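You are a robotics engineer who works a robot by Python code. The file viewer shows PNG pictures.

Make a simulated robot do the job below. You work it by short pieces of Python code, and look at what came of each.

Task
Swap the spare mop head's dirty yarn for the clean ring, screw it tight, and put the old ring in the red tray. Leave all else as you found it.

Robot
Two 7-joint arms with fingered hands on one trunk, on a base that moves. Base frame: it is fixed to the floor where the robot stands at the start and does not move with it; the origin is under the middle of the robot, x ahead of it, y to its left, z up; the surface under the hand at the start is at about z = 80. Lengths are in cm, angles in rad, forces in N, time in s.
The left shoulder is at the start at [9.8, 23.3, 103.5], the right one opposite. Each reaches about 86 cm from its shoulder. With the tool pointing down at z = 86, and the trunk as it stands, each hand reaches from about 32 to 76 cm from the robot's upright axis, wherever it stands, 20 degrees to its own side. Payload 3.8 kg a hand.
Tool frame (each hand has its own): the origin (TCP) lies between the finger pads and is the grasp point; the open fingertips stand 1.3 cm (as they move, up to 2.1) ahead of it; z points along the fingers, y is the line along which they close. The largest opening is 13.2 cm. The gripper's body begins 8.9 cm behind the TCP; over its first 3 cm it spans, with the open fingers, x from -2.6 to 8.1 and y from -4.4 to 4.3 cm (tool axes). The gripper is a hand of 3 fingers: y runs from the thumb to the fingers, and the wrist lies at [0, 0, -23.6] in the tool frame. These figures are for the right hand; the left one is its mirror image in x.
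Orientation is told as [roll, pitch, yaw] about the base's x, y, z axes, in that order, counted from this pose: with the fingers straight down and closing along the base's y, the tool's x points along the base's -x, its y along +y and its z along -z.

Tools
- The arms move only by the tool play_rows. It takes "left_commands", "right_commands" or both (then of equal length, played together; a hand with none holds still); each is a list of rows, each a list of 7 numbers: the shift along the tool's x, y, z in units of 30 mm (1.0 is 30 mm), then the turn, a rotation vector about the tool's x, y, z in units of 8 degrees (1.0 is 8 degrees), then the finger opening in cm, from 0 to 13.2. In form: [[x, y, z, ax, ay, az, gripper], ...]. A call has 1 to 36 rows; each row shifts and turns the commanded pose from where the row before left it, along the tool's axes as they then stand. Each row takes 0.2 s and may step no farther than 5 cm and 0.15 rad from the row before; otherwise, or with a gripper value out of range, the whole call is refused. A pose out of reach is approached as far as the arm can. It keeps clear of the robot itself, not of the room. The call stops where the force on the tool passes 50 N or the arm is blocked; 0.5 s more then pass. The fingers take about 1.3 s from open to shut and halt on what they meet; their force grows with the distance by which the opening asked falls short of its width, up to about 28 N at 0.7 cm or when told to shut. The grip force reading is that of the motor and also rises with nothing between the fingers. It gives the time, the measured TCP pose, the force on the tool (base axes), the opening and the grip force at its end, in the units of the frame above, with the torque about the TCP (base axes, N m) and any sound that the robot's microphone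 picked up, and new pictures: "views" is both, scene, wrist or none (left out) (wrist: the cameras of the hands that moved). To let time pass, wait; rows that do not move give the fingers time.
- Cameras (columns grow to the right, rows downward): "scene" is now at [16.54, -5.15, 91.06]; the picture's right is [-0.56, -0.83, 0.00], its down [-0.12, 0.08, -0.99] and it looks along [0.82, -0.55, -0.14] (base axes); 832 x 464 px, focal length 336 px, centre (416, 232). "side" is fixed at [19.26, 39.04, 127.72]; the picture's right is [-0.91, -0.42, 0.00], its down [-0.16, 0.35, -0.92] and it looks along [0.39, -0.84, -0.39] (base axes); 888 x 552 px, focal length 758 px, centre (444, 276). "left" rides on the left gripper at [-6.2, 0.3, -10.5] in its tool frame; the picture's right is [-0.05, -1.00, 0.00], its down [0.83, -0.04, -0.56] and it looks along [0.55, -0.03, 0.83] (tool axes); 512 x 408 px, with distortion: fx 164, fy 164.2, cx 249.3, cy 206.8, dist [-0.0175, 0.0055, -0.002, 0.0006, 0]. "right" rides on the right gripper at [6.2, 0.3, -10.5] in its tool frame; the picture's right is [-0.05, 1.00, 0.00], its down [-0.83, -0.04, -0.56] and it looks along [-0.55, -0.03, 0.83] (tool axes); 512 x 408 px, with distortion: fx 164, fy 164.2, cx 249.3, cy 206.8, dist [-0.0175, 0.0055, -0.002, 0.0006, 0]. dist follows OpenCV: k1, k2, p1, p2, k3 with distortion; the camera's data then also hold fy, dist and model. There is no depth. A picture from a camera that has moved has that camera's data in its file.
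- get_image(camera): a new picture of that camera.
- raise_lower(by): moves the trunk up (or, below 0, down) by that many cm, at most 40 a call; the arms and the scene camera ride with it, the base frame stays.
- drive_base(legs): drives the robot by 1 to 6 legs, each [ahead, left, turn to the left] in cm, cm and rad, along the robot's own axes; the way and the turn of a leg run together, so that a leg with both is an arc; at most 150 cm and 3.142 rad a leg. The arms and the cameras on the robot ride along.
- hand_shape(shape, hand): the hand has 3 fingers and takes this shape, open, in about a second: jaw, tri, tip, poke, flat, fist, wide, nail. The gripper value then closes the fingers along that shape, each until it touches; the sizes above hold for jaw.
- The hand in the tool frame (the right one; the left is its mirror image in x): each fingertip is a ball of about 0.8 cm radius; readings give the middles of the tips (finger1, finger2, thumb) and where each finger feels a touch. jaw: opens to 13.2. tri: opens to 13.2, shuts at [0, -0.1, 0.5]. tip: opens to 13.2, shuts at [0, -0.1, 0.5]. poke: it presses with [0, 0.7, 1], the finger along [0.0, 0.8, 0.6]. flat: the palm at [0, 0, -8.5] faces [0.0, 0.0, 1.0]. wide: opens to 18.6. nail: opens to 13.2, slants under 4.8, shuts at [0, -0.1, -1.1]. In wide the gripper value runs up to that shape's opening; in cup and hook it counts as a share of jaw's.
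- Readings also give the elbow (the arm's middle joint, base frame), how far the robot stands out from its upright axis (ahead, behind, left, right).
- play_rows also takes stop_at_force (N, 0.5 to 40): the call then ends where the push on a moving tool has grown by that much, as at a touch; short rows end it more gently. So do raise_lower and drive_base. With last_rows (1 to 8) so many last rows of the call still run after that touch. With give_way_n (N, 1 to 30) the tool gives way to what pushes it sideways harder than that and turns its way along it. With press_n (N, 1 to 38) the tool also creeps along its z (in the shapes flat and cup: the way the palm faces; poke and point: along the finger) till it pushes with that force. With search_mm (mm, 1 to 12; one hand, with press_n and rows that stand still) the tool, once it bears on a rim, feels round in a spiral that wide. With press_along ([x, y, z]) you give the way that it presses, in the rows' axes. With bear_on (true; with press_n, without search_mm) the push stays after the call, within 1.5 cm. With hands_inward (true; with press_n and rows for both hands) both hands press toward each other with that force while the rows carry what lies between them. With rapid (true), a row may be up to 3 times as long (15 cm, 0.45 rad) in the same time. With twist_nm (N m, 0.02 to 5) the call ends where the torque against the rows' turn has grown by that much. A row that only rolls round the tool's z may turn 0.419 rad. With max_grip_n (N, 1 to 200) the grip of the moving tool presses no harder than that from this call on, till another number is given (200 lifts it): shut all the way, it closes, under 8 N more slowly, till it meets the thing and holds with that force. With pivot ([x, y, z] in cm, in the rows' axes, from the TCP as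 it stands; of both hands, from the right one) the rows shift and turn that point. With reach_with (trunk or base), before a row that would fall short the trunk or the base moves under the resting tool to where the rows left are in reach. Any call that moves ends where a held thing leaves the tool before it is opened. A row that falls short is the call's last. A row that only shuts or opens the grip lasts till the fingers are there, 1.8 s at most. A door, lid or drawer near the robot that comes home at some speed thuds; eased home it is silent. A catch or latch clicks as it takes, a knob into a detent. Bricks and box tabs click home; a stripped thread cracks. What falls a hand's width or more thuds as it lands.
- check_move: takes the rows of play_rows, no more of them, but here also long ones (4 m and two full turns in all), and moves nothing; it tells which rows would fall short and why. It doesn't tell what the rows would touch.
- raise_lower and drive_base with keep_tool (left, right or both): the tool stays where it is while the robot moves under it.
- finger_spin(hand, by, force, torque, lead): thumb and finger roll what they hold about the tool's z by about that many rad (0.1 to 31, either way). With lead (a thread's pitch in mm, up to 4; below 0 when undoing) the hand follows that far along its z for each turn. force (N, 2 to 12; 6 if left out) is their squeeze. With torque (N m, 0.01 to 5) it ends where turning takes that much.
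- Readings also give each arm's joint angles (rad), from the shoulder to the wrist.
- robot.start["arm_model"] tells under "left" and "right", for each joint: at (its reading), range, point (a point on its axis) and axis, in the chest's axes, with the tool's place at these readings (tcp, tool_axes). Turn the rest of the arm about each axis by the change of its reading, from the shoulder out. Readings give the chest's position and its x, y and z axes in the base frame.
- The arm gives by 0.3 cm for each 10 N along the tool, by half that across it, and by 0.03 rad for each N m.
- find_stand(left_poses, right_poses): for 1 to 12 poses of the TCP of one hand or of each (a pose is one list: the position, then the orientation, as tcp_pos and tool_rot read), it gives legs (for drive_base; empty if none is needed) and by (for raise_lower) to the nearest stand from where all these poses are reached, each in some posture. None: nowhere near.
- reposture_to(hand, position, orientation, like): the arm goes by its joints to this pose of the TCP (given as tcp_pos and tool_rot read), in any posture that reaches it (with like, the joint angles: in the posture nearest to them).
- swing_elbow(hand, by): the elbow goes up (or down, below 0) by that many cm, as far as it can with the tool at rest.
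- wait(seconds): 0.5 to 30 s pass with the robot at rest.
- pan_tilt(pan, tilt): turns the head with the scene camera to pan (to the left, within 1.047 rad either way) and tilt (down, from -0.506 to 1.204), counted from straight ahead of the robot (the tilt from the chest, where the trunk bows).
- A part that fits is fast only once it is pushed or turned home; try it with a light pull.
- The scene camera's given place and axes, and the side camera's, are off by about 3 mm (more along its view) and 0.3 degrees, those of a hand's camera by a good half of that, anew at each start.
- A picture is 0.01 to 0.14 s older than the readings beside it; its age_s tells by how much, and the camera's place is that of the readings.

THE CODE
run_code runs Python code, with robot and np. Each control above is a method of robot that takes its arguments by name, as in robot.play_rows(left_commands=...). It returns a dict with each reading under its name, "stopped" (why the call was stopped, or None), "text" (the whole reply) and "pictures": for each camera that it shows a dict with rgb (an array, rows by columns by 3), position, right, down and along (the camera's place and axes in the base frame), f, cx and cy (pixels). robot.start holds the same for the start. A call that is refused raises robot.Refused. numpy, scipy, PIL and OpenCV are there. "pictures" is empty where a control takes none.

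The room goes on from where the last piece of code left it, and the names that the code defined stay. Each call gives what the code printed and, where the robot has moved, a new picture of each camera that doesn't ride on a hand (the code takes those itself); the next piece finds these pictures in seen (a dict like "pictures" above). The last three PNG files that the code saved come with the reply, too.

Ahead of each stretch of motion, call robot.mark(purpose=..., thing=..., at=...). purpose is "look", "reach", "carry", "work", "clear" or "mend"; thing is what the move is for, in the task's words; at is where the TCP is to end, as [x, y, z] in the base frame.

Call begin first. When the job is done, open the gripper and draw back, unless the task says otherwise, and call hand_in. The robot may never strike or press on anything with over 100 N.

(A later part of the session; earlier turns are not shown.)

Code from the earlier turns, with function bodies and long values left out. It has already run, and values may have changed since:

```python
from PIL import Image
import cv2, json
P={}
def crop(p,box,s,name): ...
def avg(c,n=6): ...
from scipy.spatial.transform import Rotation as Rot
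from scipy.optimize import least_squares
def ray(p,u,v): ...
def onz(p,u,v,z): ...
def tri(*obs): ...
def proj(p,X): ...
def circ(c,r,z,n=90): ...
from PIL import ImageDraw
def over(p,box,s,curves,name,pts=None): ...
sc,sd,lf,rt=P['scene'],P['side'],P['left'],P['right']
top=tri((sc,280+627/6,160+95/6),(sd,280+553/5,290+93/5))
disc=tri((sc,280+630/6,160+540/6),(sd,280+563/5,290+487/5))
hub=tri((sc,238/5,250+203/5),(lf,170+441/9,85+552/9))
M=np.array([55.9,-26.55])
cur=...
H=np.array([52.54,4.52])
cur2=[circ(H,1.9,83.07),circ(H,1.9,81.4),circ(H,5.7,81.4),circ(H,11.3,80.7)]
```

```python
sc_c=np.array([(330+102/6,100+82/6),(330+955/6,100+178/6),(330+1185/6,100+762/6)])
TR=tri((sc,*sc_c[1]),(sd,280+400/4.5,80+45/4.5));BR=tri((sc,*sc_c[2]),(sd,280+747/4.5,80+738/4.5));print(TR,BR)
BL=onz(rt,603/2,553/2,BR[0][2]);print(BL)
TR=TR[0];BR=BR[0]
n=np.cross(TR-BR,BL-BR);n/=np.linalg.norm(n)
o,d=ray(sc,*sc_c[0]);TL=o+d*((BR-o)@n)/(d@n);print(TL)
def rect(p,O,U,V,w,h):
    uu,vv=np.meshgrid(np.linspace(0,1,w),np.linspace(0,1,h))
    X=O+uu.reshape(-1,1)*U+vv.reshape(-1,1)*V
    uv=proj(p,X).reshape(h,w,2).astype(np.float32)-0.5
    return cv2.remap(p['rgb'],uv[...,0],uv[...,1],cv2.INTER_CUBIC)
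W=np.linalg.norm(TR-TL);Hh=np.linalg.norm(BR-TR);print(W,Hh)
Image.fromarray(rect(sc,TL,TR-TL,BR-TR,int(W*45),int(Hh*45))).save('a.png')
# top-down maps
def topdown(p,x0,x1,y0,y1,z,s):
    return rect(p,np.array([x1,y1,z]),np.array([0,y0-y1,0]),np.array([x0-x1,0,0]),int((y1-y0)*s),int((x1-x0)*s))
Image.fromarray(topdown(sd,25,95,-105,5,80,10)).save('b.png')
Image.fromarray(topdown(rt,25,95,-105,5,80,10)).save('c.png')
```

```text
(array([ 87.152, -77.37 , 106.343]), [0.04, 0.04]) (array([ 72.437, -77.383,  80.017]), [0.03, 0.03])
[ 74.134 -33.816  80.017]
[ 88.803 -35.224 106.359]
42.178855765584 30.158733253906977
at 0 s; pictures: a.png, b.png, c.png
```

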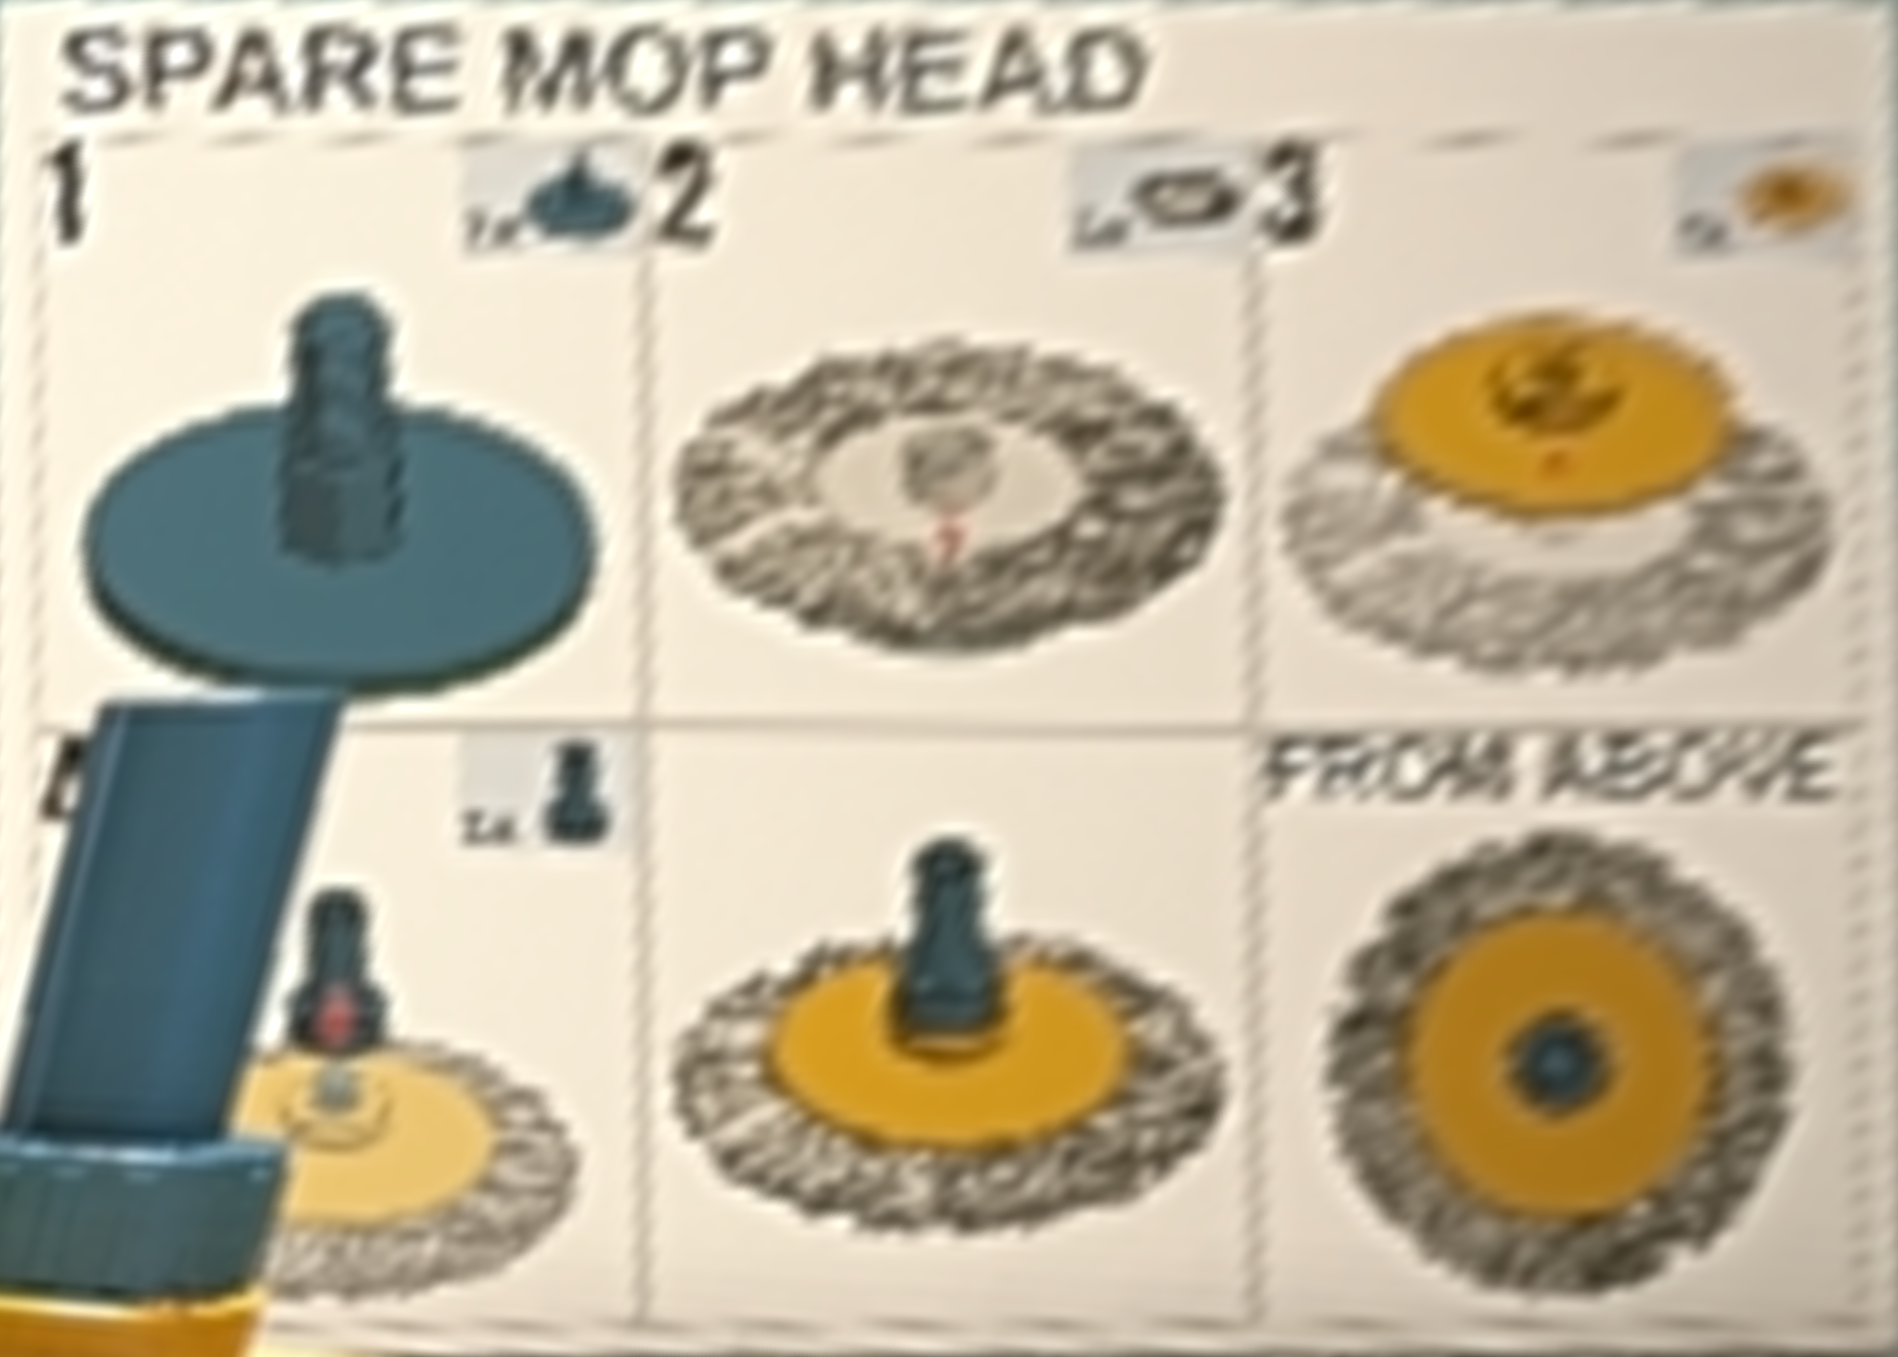

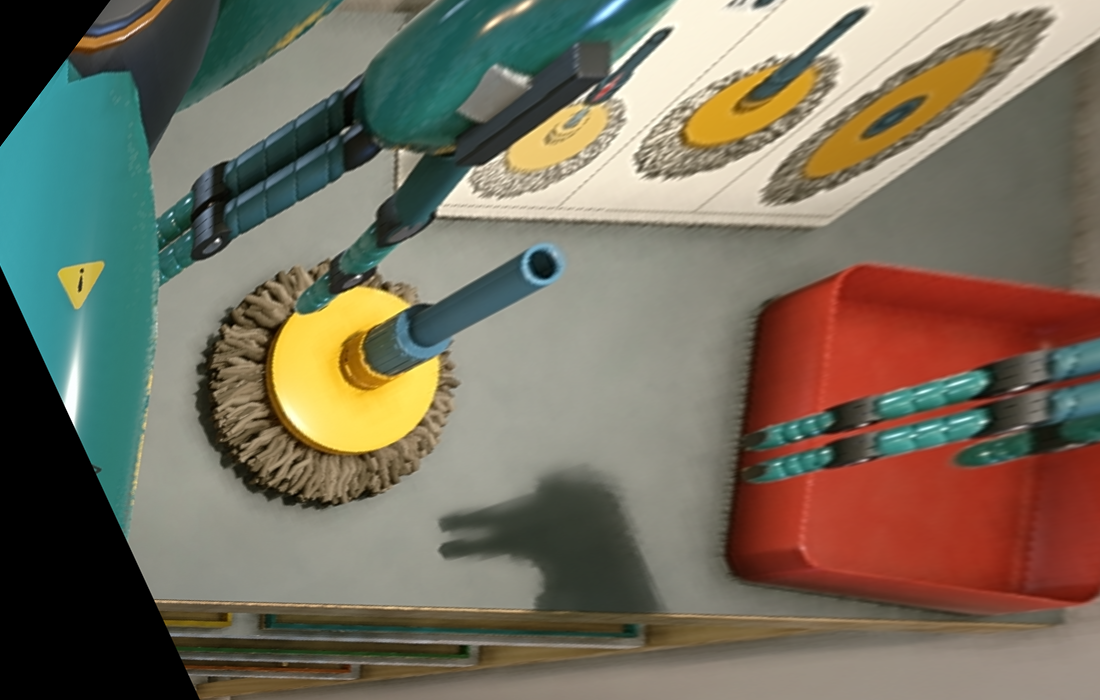

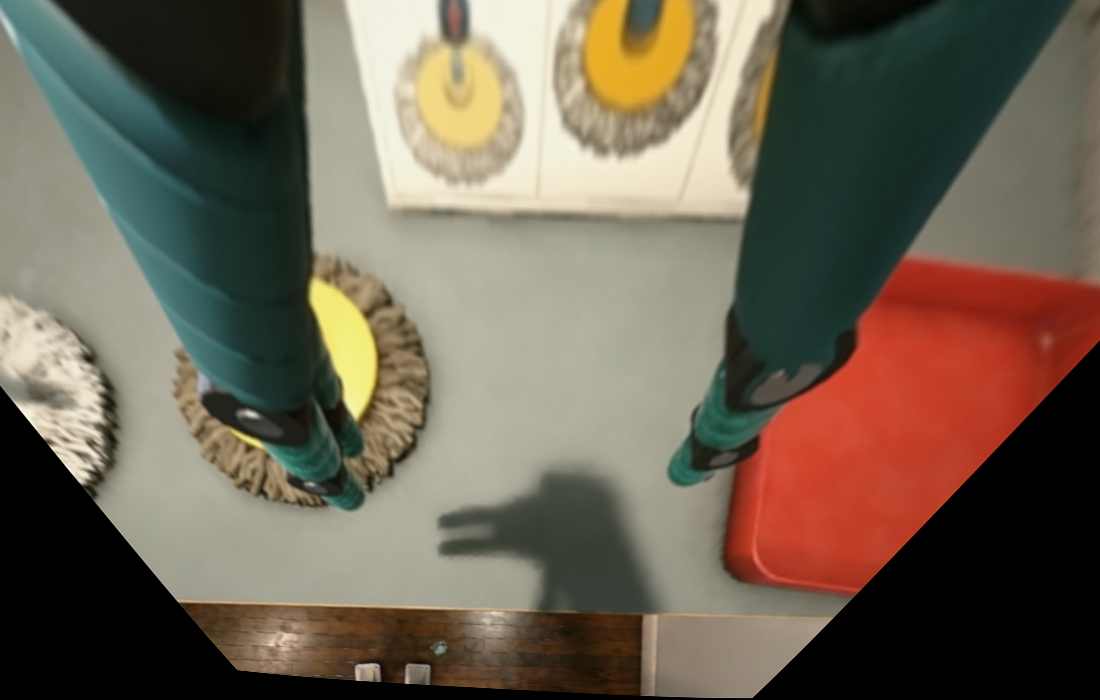

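```python
def ony(p,u,v,y):
    o,d=ray(p,u,v); return o+d*(y-o[1])/d[1]
for pt in [(660,160),(647,146),(645,176),(631,165),(545,137),(545,163)]: print(pt,ony(sd,*pt,-45.9)-np.array([40.6,-45.9,94.97]))
crop(sd,(460,180,710,320),5,'a.png')
crop(sc,(520,195,790,275),5,'b.png')
r=robot.find_stand(left_poses=[[52.5,4.5,82.5,0,0,0],[55.9,-26.5,90,0,0,0],[55.9,-21.7,84.5,-0.96,0,0]],right_poses=[[55.9,-26.5,88,0,0,0],[55.9,-26.5,97,0,0,0],[50.5,-83,83,0,0,0],[50.5,-83,92,0,0,0],[57,-52,82.5,0,0,0],[42,-46,84,0,0,0]])
print(r['text'])
```

```text
(660, 160) [-8.632  0.    11.954]
(647, 146) [-7.061  0.    13.372]
(645, 176) [-7.188  0.     9.964]
(631, 165) [-5.513  0.    11.049]
(545, 137) [ 4.726  0.    13.289]
(545, 163) [ 4.56   0.    10.201]
legs: [[0.0, -30.0, 0.0], [0.0, 0.0, 0.262]]
by: 0.0
at 0 s; pictures: scene, side, a.png, b.png
```

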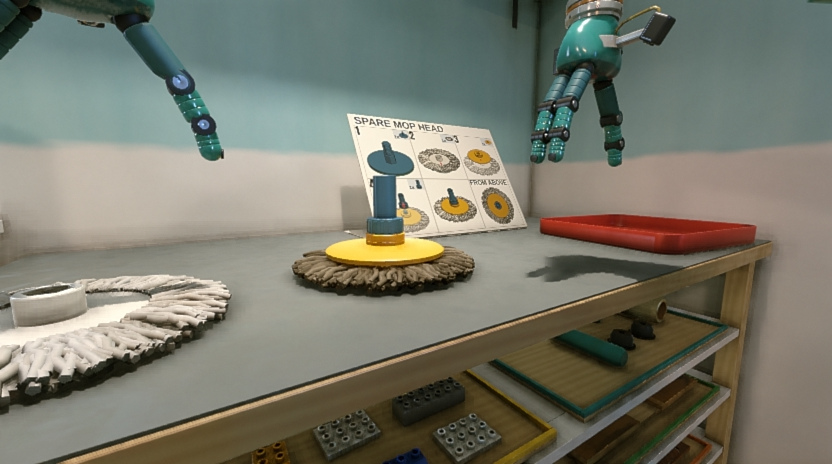

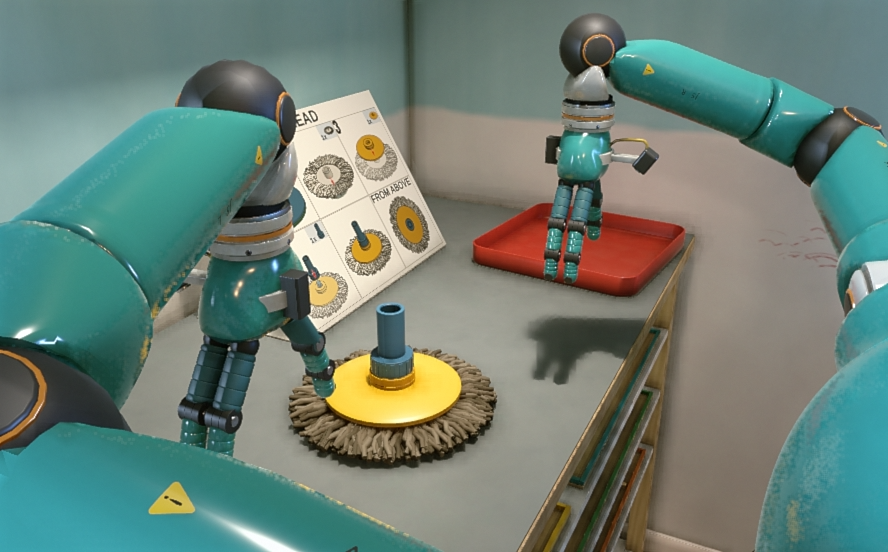

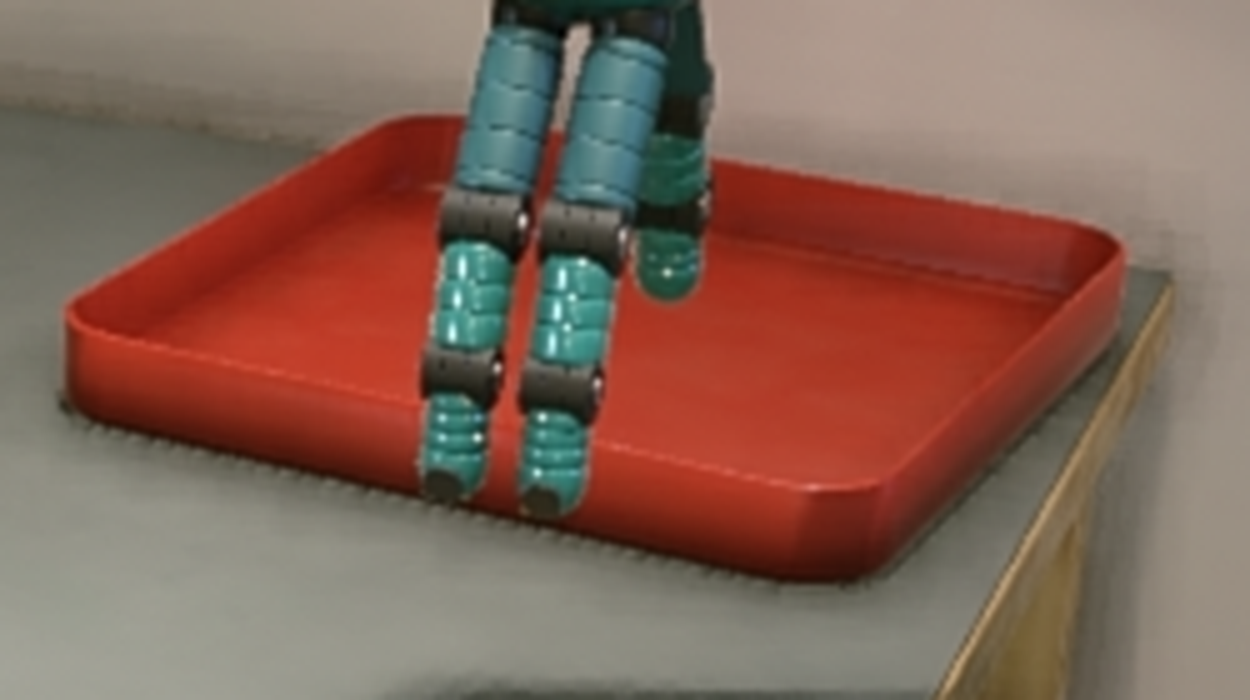

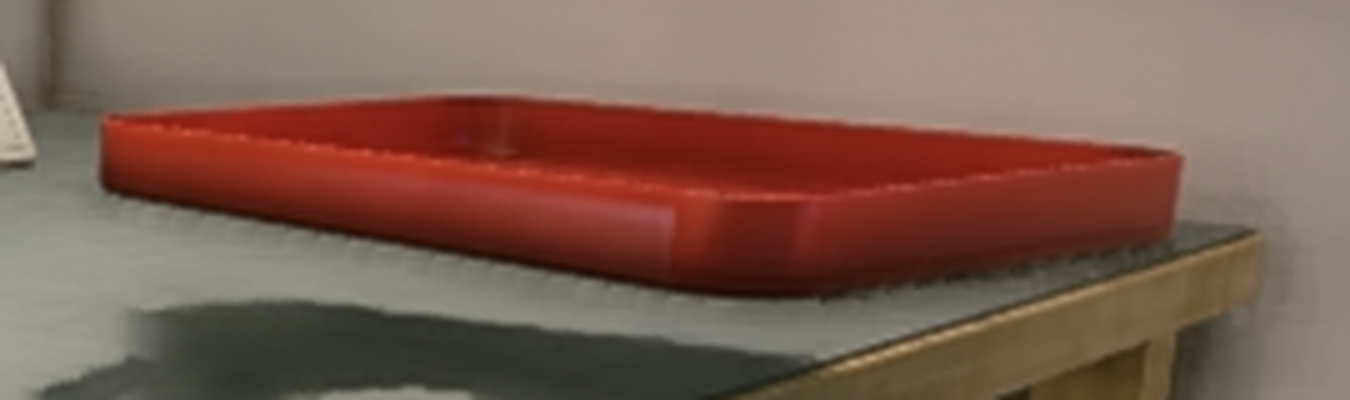

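```python
def rrect(c,a,b,th,r,z):
    pts=[]
    for k,(sx,sy) in enumerate([(1,1),(-1,1),(-1,-1),(1,-1)]):
        for t in np.linspace(k*np.pi/2,(k+1)*np.pi/2,8):
            pts.append([sx*(a-r)+r*np.cos(t),sy*(b-r)+r*np.sin(t)])
    pts.append(pts[0]);pts=np.array(pts)@np.array([[np.cos(th),np.sin(th)],[-np.sin(th),np.cos(th)]])+c
    return np.c_[pts,np.full(len(pts),z)]
rimS=[(200,352),(400,397),(700,462),(800,487),(950,412),(1050,322),(1000,205),(800,168),(440,115),(300,168),(150,262)]
botS=[(200,447),(400,495),(700,568),(980,478)]
def sdf(p,c,a,b,th,r):
    q=(p[:2]-c)@np.array([[np.cos(th),-np.sin(th)],[np.sin(th),np.cos(th)]]);q=np.abs(q)-[a-r,b-r]
    return np.linalg.norm(np.maximum(q,0))+min(q.max(),0)-r
def res(x):
    return [sdf(onz(sd,460+u/5,180+v/5,x[5]),x[:2],x[2],x[3],x[4],3) for u,v in rimS]+[sdf(onz(sd,460+u/5,180+v/5,80),x[:2],x[2],x[3],x[4],3) for u,v in botS]
f=least_squares(res,[50,-83,14,14,0,83]);print(f.x,f.fun);TRAY=f.x
cur=[rrect(f.x[:2],*f.x[2:5],3,f.x[5]),rrect(f.x[:2],*f.x[2:5],3,80)]
over(sc,(520,195,790,275),5,cur,'a.png')
R0=np.diag([-1.,1,-1])
def Rm(rpy): return Rot.from_euler('xyz',rpy).as_matrix()@R0
def rpy(R): return Rot.from_matrix(R@R0).as_euler('xyz')
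AM=robot.start['arm_model']
def fk(h,q,chest,axes):
    m=AM[h];p=np.array(m['tcp'],float);R=np.array(m['tool_axes'],float).T
    for i in range(6,-1,-1):
        Q=Rot.from_rotvec(np.array(m['axis'][i])/np.linalg.norm(m['axis'][i])*(q[i]-m['at'][i])).as_matrix();o=np.array(m['point'][i])
        p=o+Q@(p-o);R=Q@R
    A=np.array(axes,float).T
    return np.array(chest)+A@p,A@R
st=robot.start
for h in ['left','right']:
    p,R=fk(h,st[h+'_joint angles'],st['chest position'],st['chest axes']);print(p,rpy(R))
def ik(h,p,R,q0,chest,axes):
    rg=np.array(AM[h]['range']);q0=np.array(q0,float)
    def e(q):
        a,B=fk(h,q,chest,axes);return np.r_[a-p,20*Rot.from_matrix(B@R.T).as_rotvec(),0.1*(q-q0)]
    f=least_squares(e,np.clip(q0,rg[:,0]+.03,rg[:,1]-.03),bounds=(rg[:,0]+.02,rg[:,1]-.02));return f.x,np.abs(f.fun[:6]).max()
for dy in [-22,-26,-30]:
  ch=np.array(st['chest position'])+[0,dy,0];print(dy)
  for h,p,o in [('right',[55.9,-26.5,88],[0,0,0]),('right',[55.9,-26.5,97],[0,0,0]),('right',[50.5,-83,83],[0,0,0]),('right',[50.5,-83,90],[0,0,0]),('left',[52.5,4.5,82.5],[0,0,0]),('left',[55.9,-26.5,91],[0,0,0]),('left',[55.9,-21.7,84.5],[-.96,0,0])]:
    print(h,p,*ik(h,np.array(p),Rm(o),st[h+'_joint angles'],ch,st['chest axes']))
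```

```text
[ 49.126 -83.338  14.2    14.495  -0.145  83.357] [-0.06  -0.014 -0.137  0.264 -0.141 -0.044  0.045  0.198 -0.344  0.378
 -0.134 -0.096 -0.043  0.102  0.096]
[51.673  0.623 94.586] [-0.     0.     0.001]
[ 40.692 -45.934  94.86 ] [-0.001 -0.001  0.001]
-22
right [55.9, -26.5, 88] [-0.832  2.546  1.571  1.809 -1.311  1.115  2.661] 6.0318341578314305
right [55.9, -26.5, 97] [-0.651  2.546  1.571  1.727 -1.169  1.242  2.621] 6.080471063758079
right [50.5, -83, 83] [ 1.067  1.446 -0.089  1.102 -1.87   1.869  1.393] 0.0019058318743949802
right [50.5, -83, 90] [-0.501  2.241  0.679  0.865 -0.933  1.501  1.244] 0.002035443402710169
left [52.5, 4.5, 82.5] [ 1.953  1.391 -1.316  1.812 -1.434  1.516 -0.7  ] 0.00037479608766450456
left [55.9, -26.5, 91] [ 2.286  0.531 -1.29   1.169 -1.405  1.706 -0.414] 0.0002698795942492893
left [55.9, -21.7, 84.5] [ 1.526  0.976 -0.811  1.637 -1.197  1.004 -0.803] 0.0008261921894444292
-26
right [55.9, -26.5, 88] [-0.832  2.546  1.571  1.857 -1.326  1.026  2.712] 7.502648215663247
right [55.9, -26.5, 97] [-0.651  2.546  1.571  1.78  -1.176  1.144  2.673] 7.56007930850326
right [50.5, -83, 83] [-0.515  2.204  0.624  1.142 -0.953  1.288  1.412] 0.0013572012820191048
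right [50.5, -83, 90] [-0.354  2.201  0.632  1.078 -0.998  1.478  1.41 ] 0.0014073492223530366
left [52.5, 4.5, 82.5] [ 1.939  1.473 -1.333  1.791 -1.42   1.499 -0.806] 0.0004068604951218231
left [55.9, -26.5, 91] [ 2.255  0.65  -1.28   1.292 -1.401  1.709 -0.413] 0.0001650765057874537
left [55.9, -21.7, 84.5] [ 1.471  1.053 -0.763  1.642 -1.13   1.045 -0.881] 0.0008761169336022851
-30
right [55.9, -26.5, 88] [-0.835  2.546  1.571  1.899 -1.344  0.939  2.759] 9.185574601824165
right [55.9, -26.5, 97] [-0.655  2.546  1.571  1.827 -1.187  1.048  2.72 ] 9.051763796493475
right [50.5, -83, 83] [-0.429  2.194  0.606  1.296 -1.009  1.27   1.556] 0.0010996500644040452
right [50.5, -83, 90] [-0.267  2.187  0.617  1.238 -1.036  1.464  1.553] 0.0011028753634718669
left [52.5, 4.5, 82.5] [ 1.928  1.545 -1.354  1.754 -1.405  1.483 -0.918] 0.0004367302534485085
left [55.9, -26.5, 91] [ 2.226  0.763 -1.269  1.39  -1.396  1.713 -0.431] 9.452364779605205e-05
left [55.9, -21.7, 84.5] [ 1.417  1.124 -0.715  1.632 -1.062  1.091 -0.965] 0.0009179078802238961
at 0 s; pictures: a.png
```

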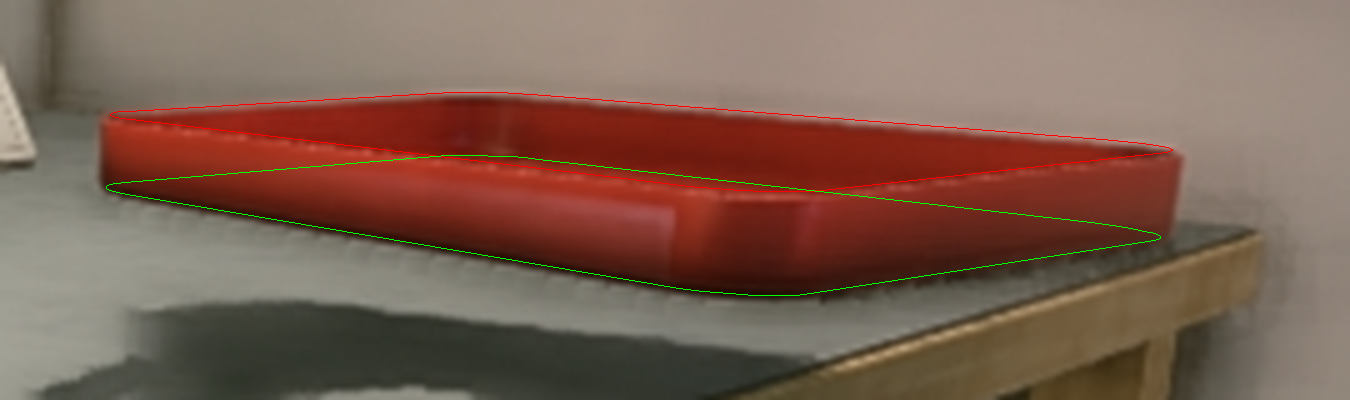

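```python
from scipy.spatial.transform import Slerp
from scipy.interpolate import PchipInterpolator
LAST=dict(robot.start)
def pose(h): return np.array(LAST[h+'_tcp_pos'],float),Rm(LAST[h+'_tool_rot'])
def mkrows(p,R,poses):
    rows=[]
    for p2,R2,g in poses:
        rows.append([float(v) for v in np.r_[R.T@(p2-p)/3.0,Rot.from_matrix(R.T@R2).as_rotvec()/np.radians(8),np.clip(g,0,13.2)]]);p,R=p2,R2
    return rows
def path(p0,e0,g0,wps,vmax=3.5,wmax=0.13,n=None,blend=2.5):
    """wps: list of (pos, rpy, grip); rounded corners, eased ends; returns poses"""
    K=np.array([np.r_[p0,e0,g0]]+[np.r_[p,e,g] for p,e,g in wps],float)
    seg=np.array([max(np.linalg.norm(b[:3]-a[:3]),np.linalg.norm(b[3:6]-a[3:6])*vmax/wmax,1e-3) for a,b in zip(K[:-1],K[1:])])
    s=np.r_[0,np.cumsum(seg)];L=s[-1]
    def at(u):
        b=min(blend,u,L-u);us=np.linspace(u-b,u+b,15)
        return np.array([np.interp(us,s,K[:,j]).mean() for j in range(7)])
    if n is None: n=int(np.ceil(L/vmax))+2
    w=np.ones(n)
    if n>=4: w[0]=.4;w[1]=.8;w[-1]=.3;w[-2]=.7
    u=np.cumsum(w)/w.sum()*L
    return [(k[:3],Rm(k[3:6]),k[6]) for k in [at(min(x,L)) for x in u]]
def plan(h,wps,g0=None,start=None,**k):
    p,e=(np.array(LAST[h+'_tcp_pos'],float),np.array(LAST[h+'_tool_rot'],float)) if start is None else (np.array(start[0],float),np.array(start[1],float))
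    if g0 is None: g0=min(13.2,LAST[h+'_opening'])
    return mkrows(p,Rm(e),path(p,e,g0,wps,**k))
def show(r,hs=('left','right')):
    global LAST
    LAST={**LAST,**r}
    print('t',r.get('time'),'stopped:',r.get('stopped'))
    for l in r['text'].split('\n'):
        if any(l.startswith(h+'_') for h in ('left','right') if h not in hs): continue
        if l.startswith(('time','chest axes','trunk travel','stands out','head pan')) or '_elbow' in l or '_shape' in l: continue
        print('  ',l)
for dy in [0,12,18,24]:
    rr=plan('right',[([55.9,-26.5+dy,97],[0,0,0],6),([55.9,-26.5+dy,88.5],[0,0,0],6)],n=16)
    ll=plan('left',[([55.9,-20.5+dy,88],[-.96,0,0],0),([55.9,-21.7+dy,84.5],[-.96,0,0],0)],n=16)
    spin=[[0,0,0,0,0,-2.9,3]]*12
    print(dy,robot.check_move(right_commands=rr+spin,left_commands=ll+[[0]*7]*12)['text'])
for dy in [12,15,18]:
    rr=plan('right',[([49,-83+dy,90],[0,0,0],6),([49,-83+dy,82.5],[0,0,0],6)],n=16)
    print(dy,robot.check_move(right_commands=rr)['text'])
```

```text
0 every row is in reach
left fingertips at the last pose, as now bent (base frame): [[57.2, -17.8, 78.1], [54.8, -17.8, 78.1], [56.0, -26.3, 90.4]]
right fingertips at the last pose, as now bent (base frame): [[63.2, -24.3, 87.9], [63.5, -26.6, 87.9], [48.6, -27.6, 88.0]]
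12 right hand would fall short: row 10, 11, 12, 13, 14, 15, 16, 17, 18, 19, 20, 21, 22, 23, 24, 25, 26, 27, 28 (row 10: joint 2 at its end (1 is at the shoulder); short by 0.9 cm and 0.0 rad; another posture of the arm reaches the last pose; with reach_with the robot looks for a place from which the rows are in reach)
left fingertips at the last pose, as now bent (base frame): [[57.2, -5.8, 78.1], [54.8, -5.8, 78.1], [56.0, -14.3, 90.4]]
right fingertips at the last pose, as now bent (base frame): [[63.1, -12.2, 88.0], [63.5, -14.6, 88.0], [48.6, -15.6, 88.1]]
18 right hand would fall short: row 10, 11, 12, 13, 14, 15, 16, 17, 18, 19, 20, 21, 22, 23, 24, 25, 26, 27, 28 (row 10: joint 2 at its end (1 is at the shoulder); short by 3.6 cm and 0.0 rad; another posture of the arm reaches the last pose; with reach_with the robot looks for a place from which the rows are in reach)
left fingertips at the last pose, as now bent (base frame): [[57.2, 0.2, 78.1], [54.8, 0.2, 78.1], [56.0, -8.3, 90.4]]
right fingertips at the last pose, as now bent (base frame): [[63.1, -6.2, 87.9], [63.5, -8.6, 87.9], [48.6, -9.6, 88.0]]
24 right hand would fall short: row 9, 10, 11, 12, 13, 14, 15, 16, 17, 18, 19, 20, 21, 22, 23, 24, 25, 26, 27, 28 (row 9: joint 2 at its end (1 is at the shoulder); short by 2.8 cm and 0.0 rad; the last pose is in reach with the trunk moved by 15.0 cm; with reach_with the robot looks for a place from which the rows are in reach)
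left fingertips at the last pose, as now bent (base frame): [[57.2, 6.2, 78.1], [54.8, 6.1, 78.1], [56.0, -2.3, 90.4]]
right fingertips at the last pose, as now bent (base frame): [[63.1, -0.3, 88.0], [63.5, -2.6, 88.0], [48.6, -3.6, 88.1]]
12 right hand would fall short: row 11, 12 (row 11: the arm is stretched; short by 0.6 cm and 0.0 rad; another posture of the arm reaches the last pose; with reach_with the robot looks for a place from which the rows are in reach)
right fingertips at the last pose, as now bent (base frame): [[47.9, -63.6, 81.9], [50.3, -63.6, 81.9], [49.2, -78.5, 82.0]]
15 every row is in reach
right fingertips at the last pose, as now bent (base frame): [[47.9, -60.6, 81.9], [50.3, -60.6, 81.9], [49.2, -75.5, 82.0]]
18 every row is in reach
right fingertips at the last pose, as now bent (base frame): [[47.9, -57.6, 82.0], [50.3, -57.6, 82.0], [49.1, -72.5, 82.1]]
at 0 s; pictures: scene, side
```

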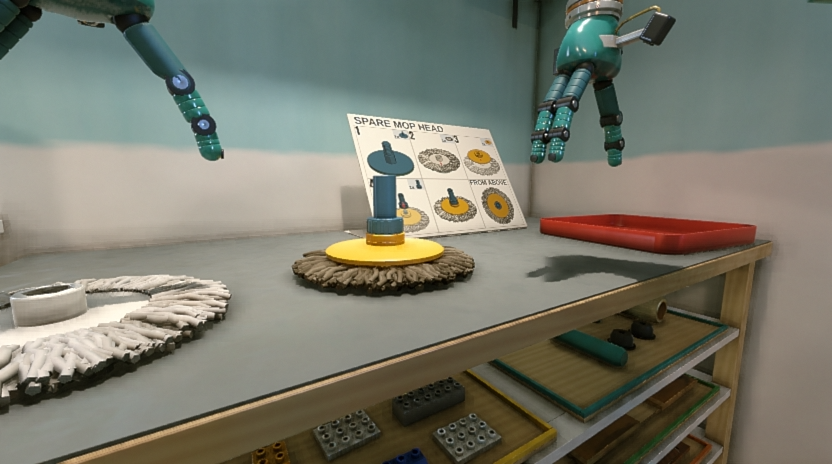

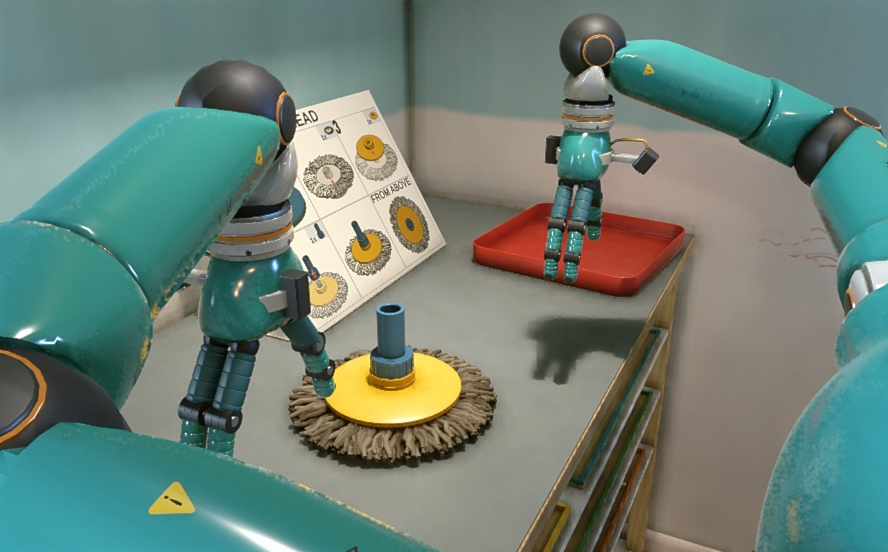

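```python
M=np.array([55.9,-26.55])
rr=plan('right',[([48,-36,96.8],[0,0,-.2],9),([M[0],M[1],96.5],[0,0,-.4],6)],n=13)
ll=plan('left',[([54.5,-11,91],[-.6,0,0],3),([55.9,-19.5,87.8],[-.96,0,0],0),([55.9,-21.7,85.8],[-.96,0,0],0)],n=13)
print(np.abs(np.array(ll)).max(0),np.abs(np.array(rr)).max(0))
c=robot.check_move(left_commands=ll,right_commands=rr)['text'];print(c)
if c.startswith('every'):
    robot.mark(purpose='reach',thing="the mop head's socket nut (right) and disc (left, to hold it)",at=[M[0],M[1],96.5])
    r=robot.play_rows(left_commands=ll,right_commands=rr,views='wrist');show(r)
    P['right']=r['pictures']['right'];P['left']=r['pictures']['left']
    cur=[circ(M,1.5,92.1),circ(M,2.45,86.7),circ(M,7.8,82.4)]
    over(P['right'],(120,60,380,300),4,cur,'a.png');over(P['left'],(0,0,512,408),2,cur,'b.png')
```

```text
[ 0.153  0.592  0.792  0.685  0.002  0.001 12.531] [ 0.412  0.688  0.109  0.     0.001  0.257 12.902]
every row is in reach
left fingertips at the last pose, as now bent (base frame): [[57.3, -17.8, 79.4], [54.9, -17.8, 79.4], [56.1, -26.3, 91.7]]
right fingertips at the last pose, as now bent (base frame): [[57.7, -19.3, 96.0], [60.0, -20.2, 96.0], [53.1, -33.5, 96.1]]
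t 3.1 stopped: None
   left_tcp_pos: [56.08, -21.78, 85.72]
   left_tool_rot: [-0.959, 0.001, -0.001]
   left_force: [-1.2, -0.1, 0.4]
   left_moment: [0.0, -0.01, 0.02]
   left_opening: 0.0
   left_grasp_force: 0.2
   left_fingertips: [[-1.12, 0.38, 0.65], [1.17, 0.34, 0.57], [-0.02, -1.34, 0.36]]
   left_joint angles: [1.826, 0.463, -1.009, 1.285, -1.424, 0.874, -0.562]
   right_tcp_pos: [55.96, -26.63, 96.54]
   right_tool_rot: [-0.004, 0.001, -0.4]
   right_force: [-0.4, 0.2, 0.5]
   right_moment: [0.0, -0.01, -0.01]
   right_opening: 5.57
   right_grasp_force: 0.2
   right_fingertips: [[1.2, 3.64, 0.55], [-1.15, 3.67, 0.54], [-0.06, -3.57, 0.44]]
   right_joint angles: [-0.574, 2.562, 1.326, 1.29, -1.098, 1.641, 2.553]
   left joints allow a turn about the tool's z of: [2.443, -5.061]
   right joints allow a turn about the tool's z of: [0.349, -5.585]
   robot x, y, heading: [0.24, 0.34, -0.001]
   chest position: [5.07, -0.02, 102.49]
at 3 s; pictures: scene, side, a.png, b.png
```

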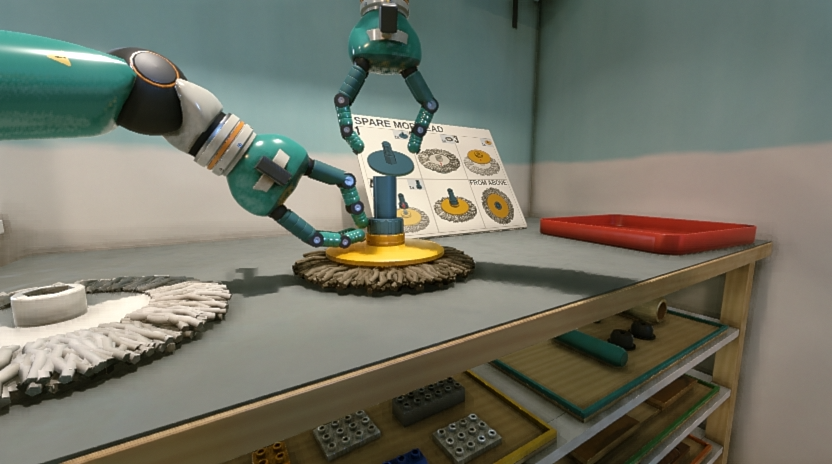

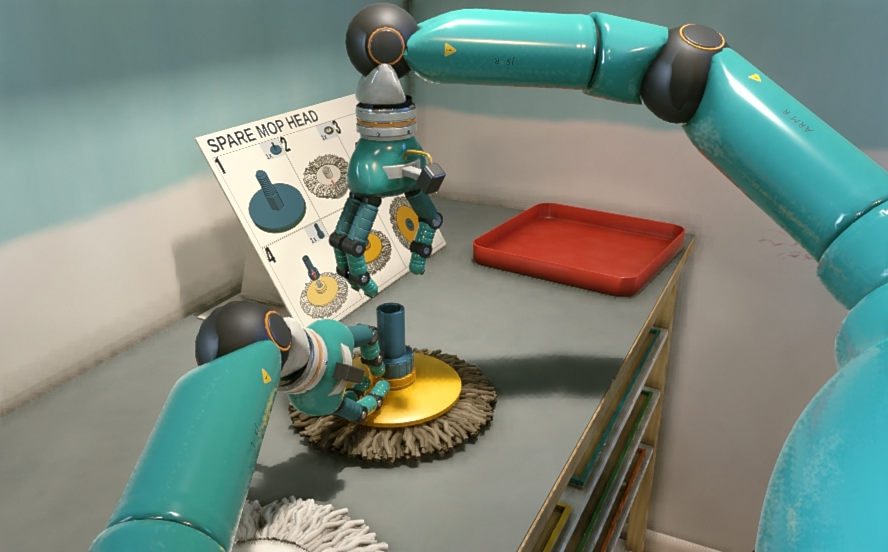

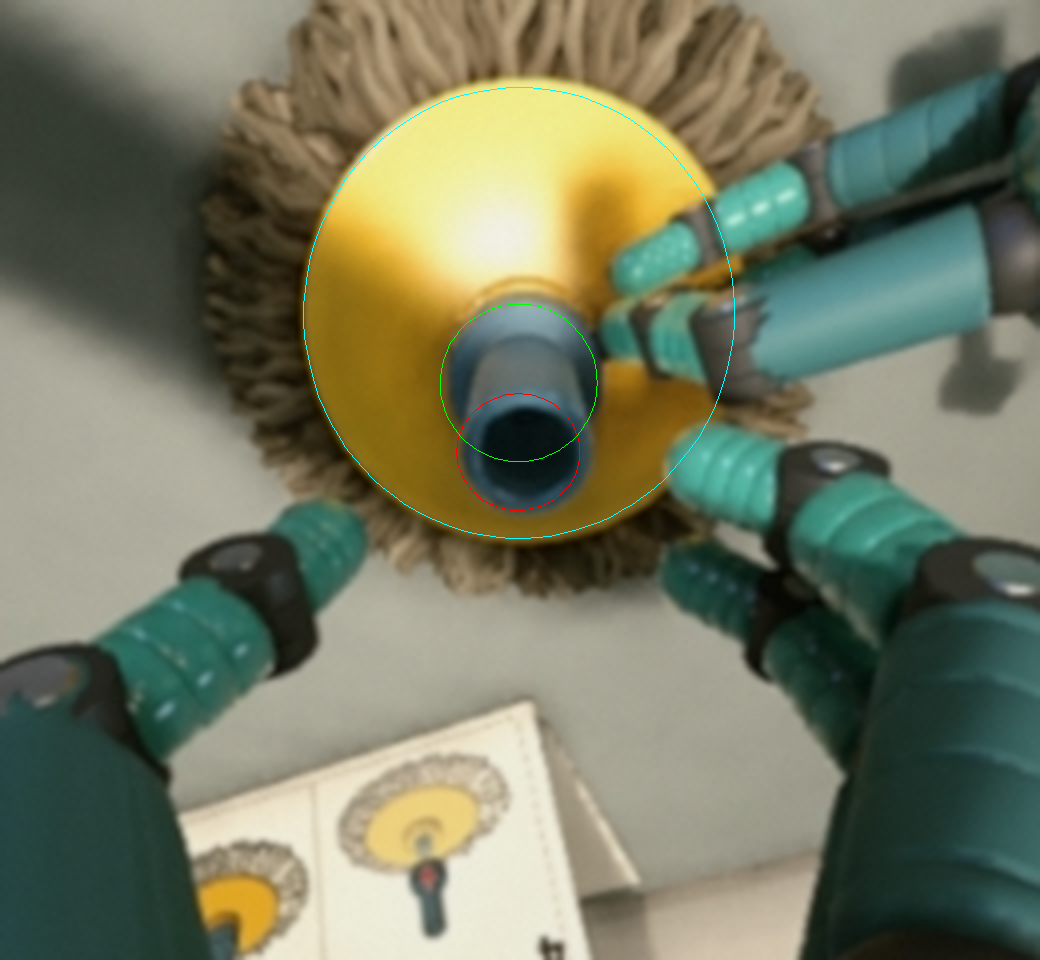

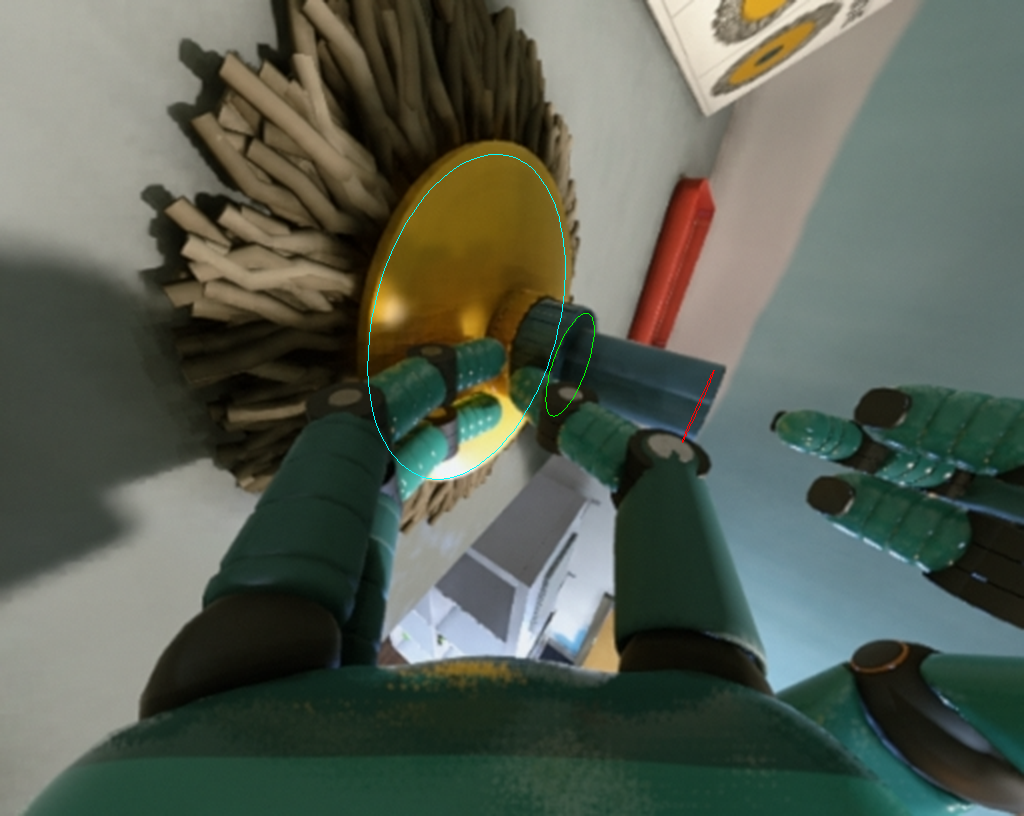

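```python
for c in ['scene','side','left','right']: P[c]=avg(c,4)
def grid(p,box,s,name,c,ys,zs,axis=None):
    # grid on the vertical plane through c along axis
    axis=np.array([0,1.,0]) if axis is None else np.array(axis)
    cur=[]
    im=Image.fromarray(p['rgb']).crop(box); im=im.resize((int(im.width*s),int(im.height*s)),Image.LANCZOS);d=ImageDraw.Draw(im)
    for y in ys:
        for z in zs:
            u,v=(proj(p,np.r_[c,0]+axis*y+[0,0,z])[0]-box[:2])*s
            d.ellipse([u-1.5,v-1.5,u+1.5,v+1.5],fill='red')
            if z==zs[0]: d.text((u-4,v+4),str(y),fill='red')
            if y==ys[0]: d.text((u+6,v-4),str(z),fill='red')
    im.save(name)
grid(P['scene'],(200,10,480,300),4.5,'a.png',M,range(-8,21,2),range(80,112,2))
crop(P['side'],(190,110,470,400),4,'b.png')
```

```text
at 3 s; pictures: a.png, b.png
```

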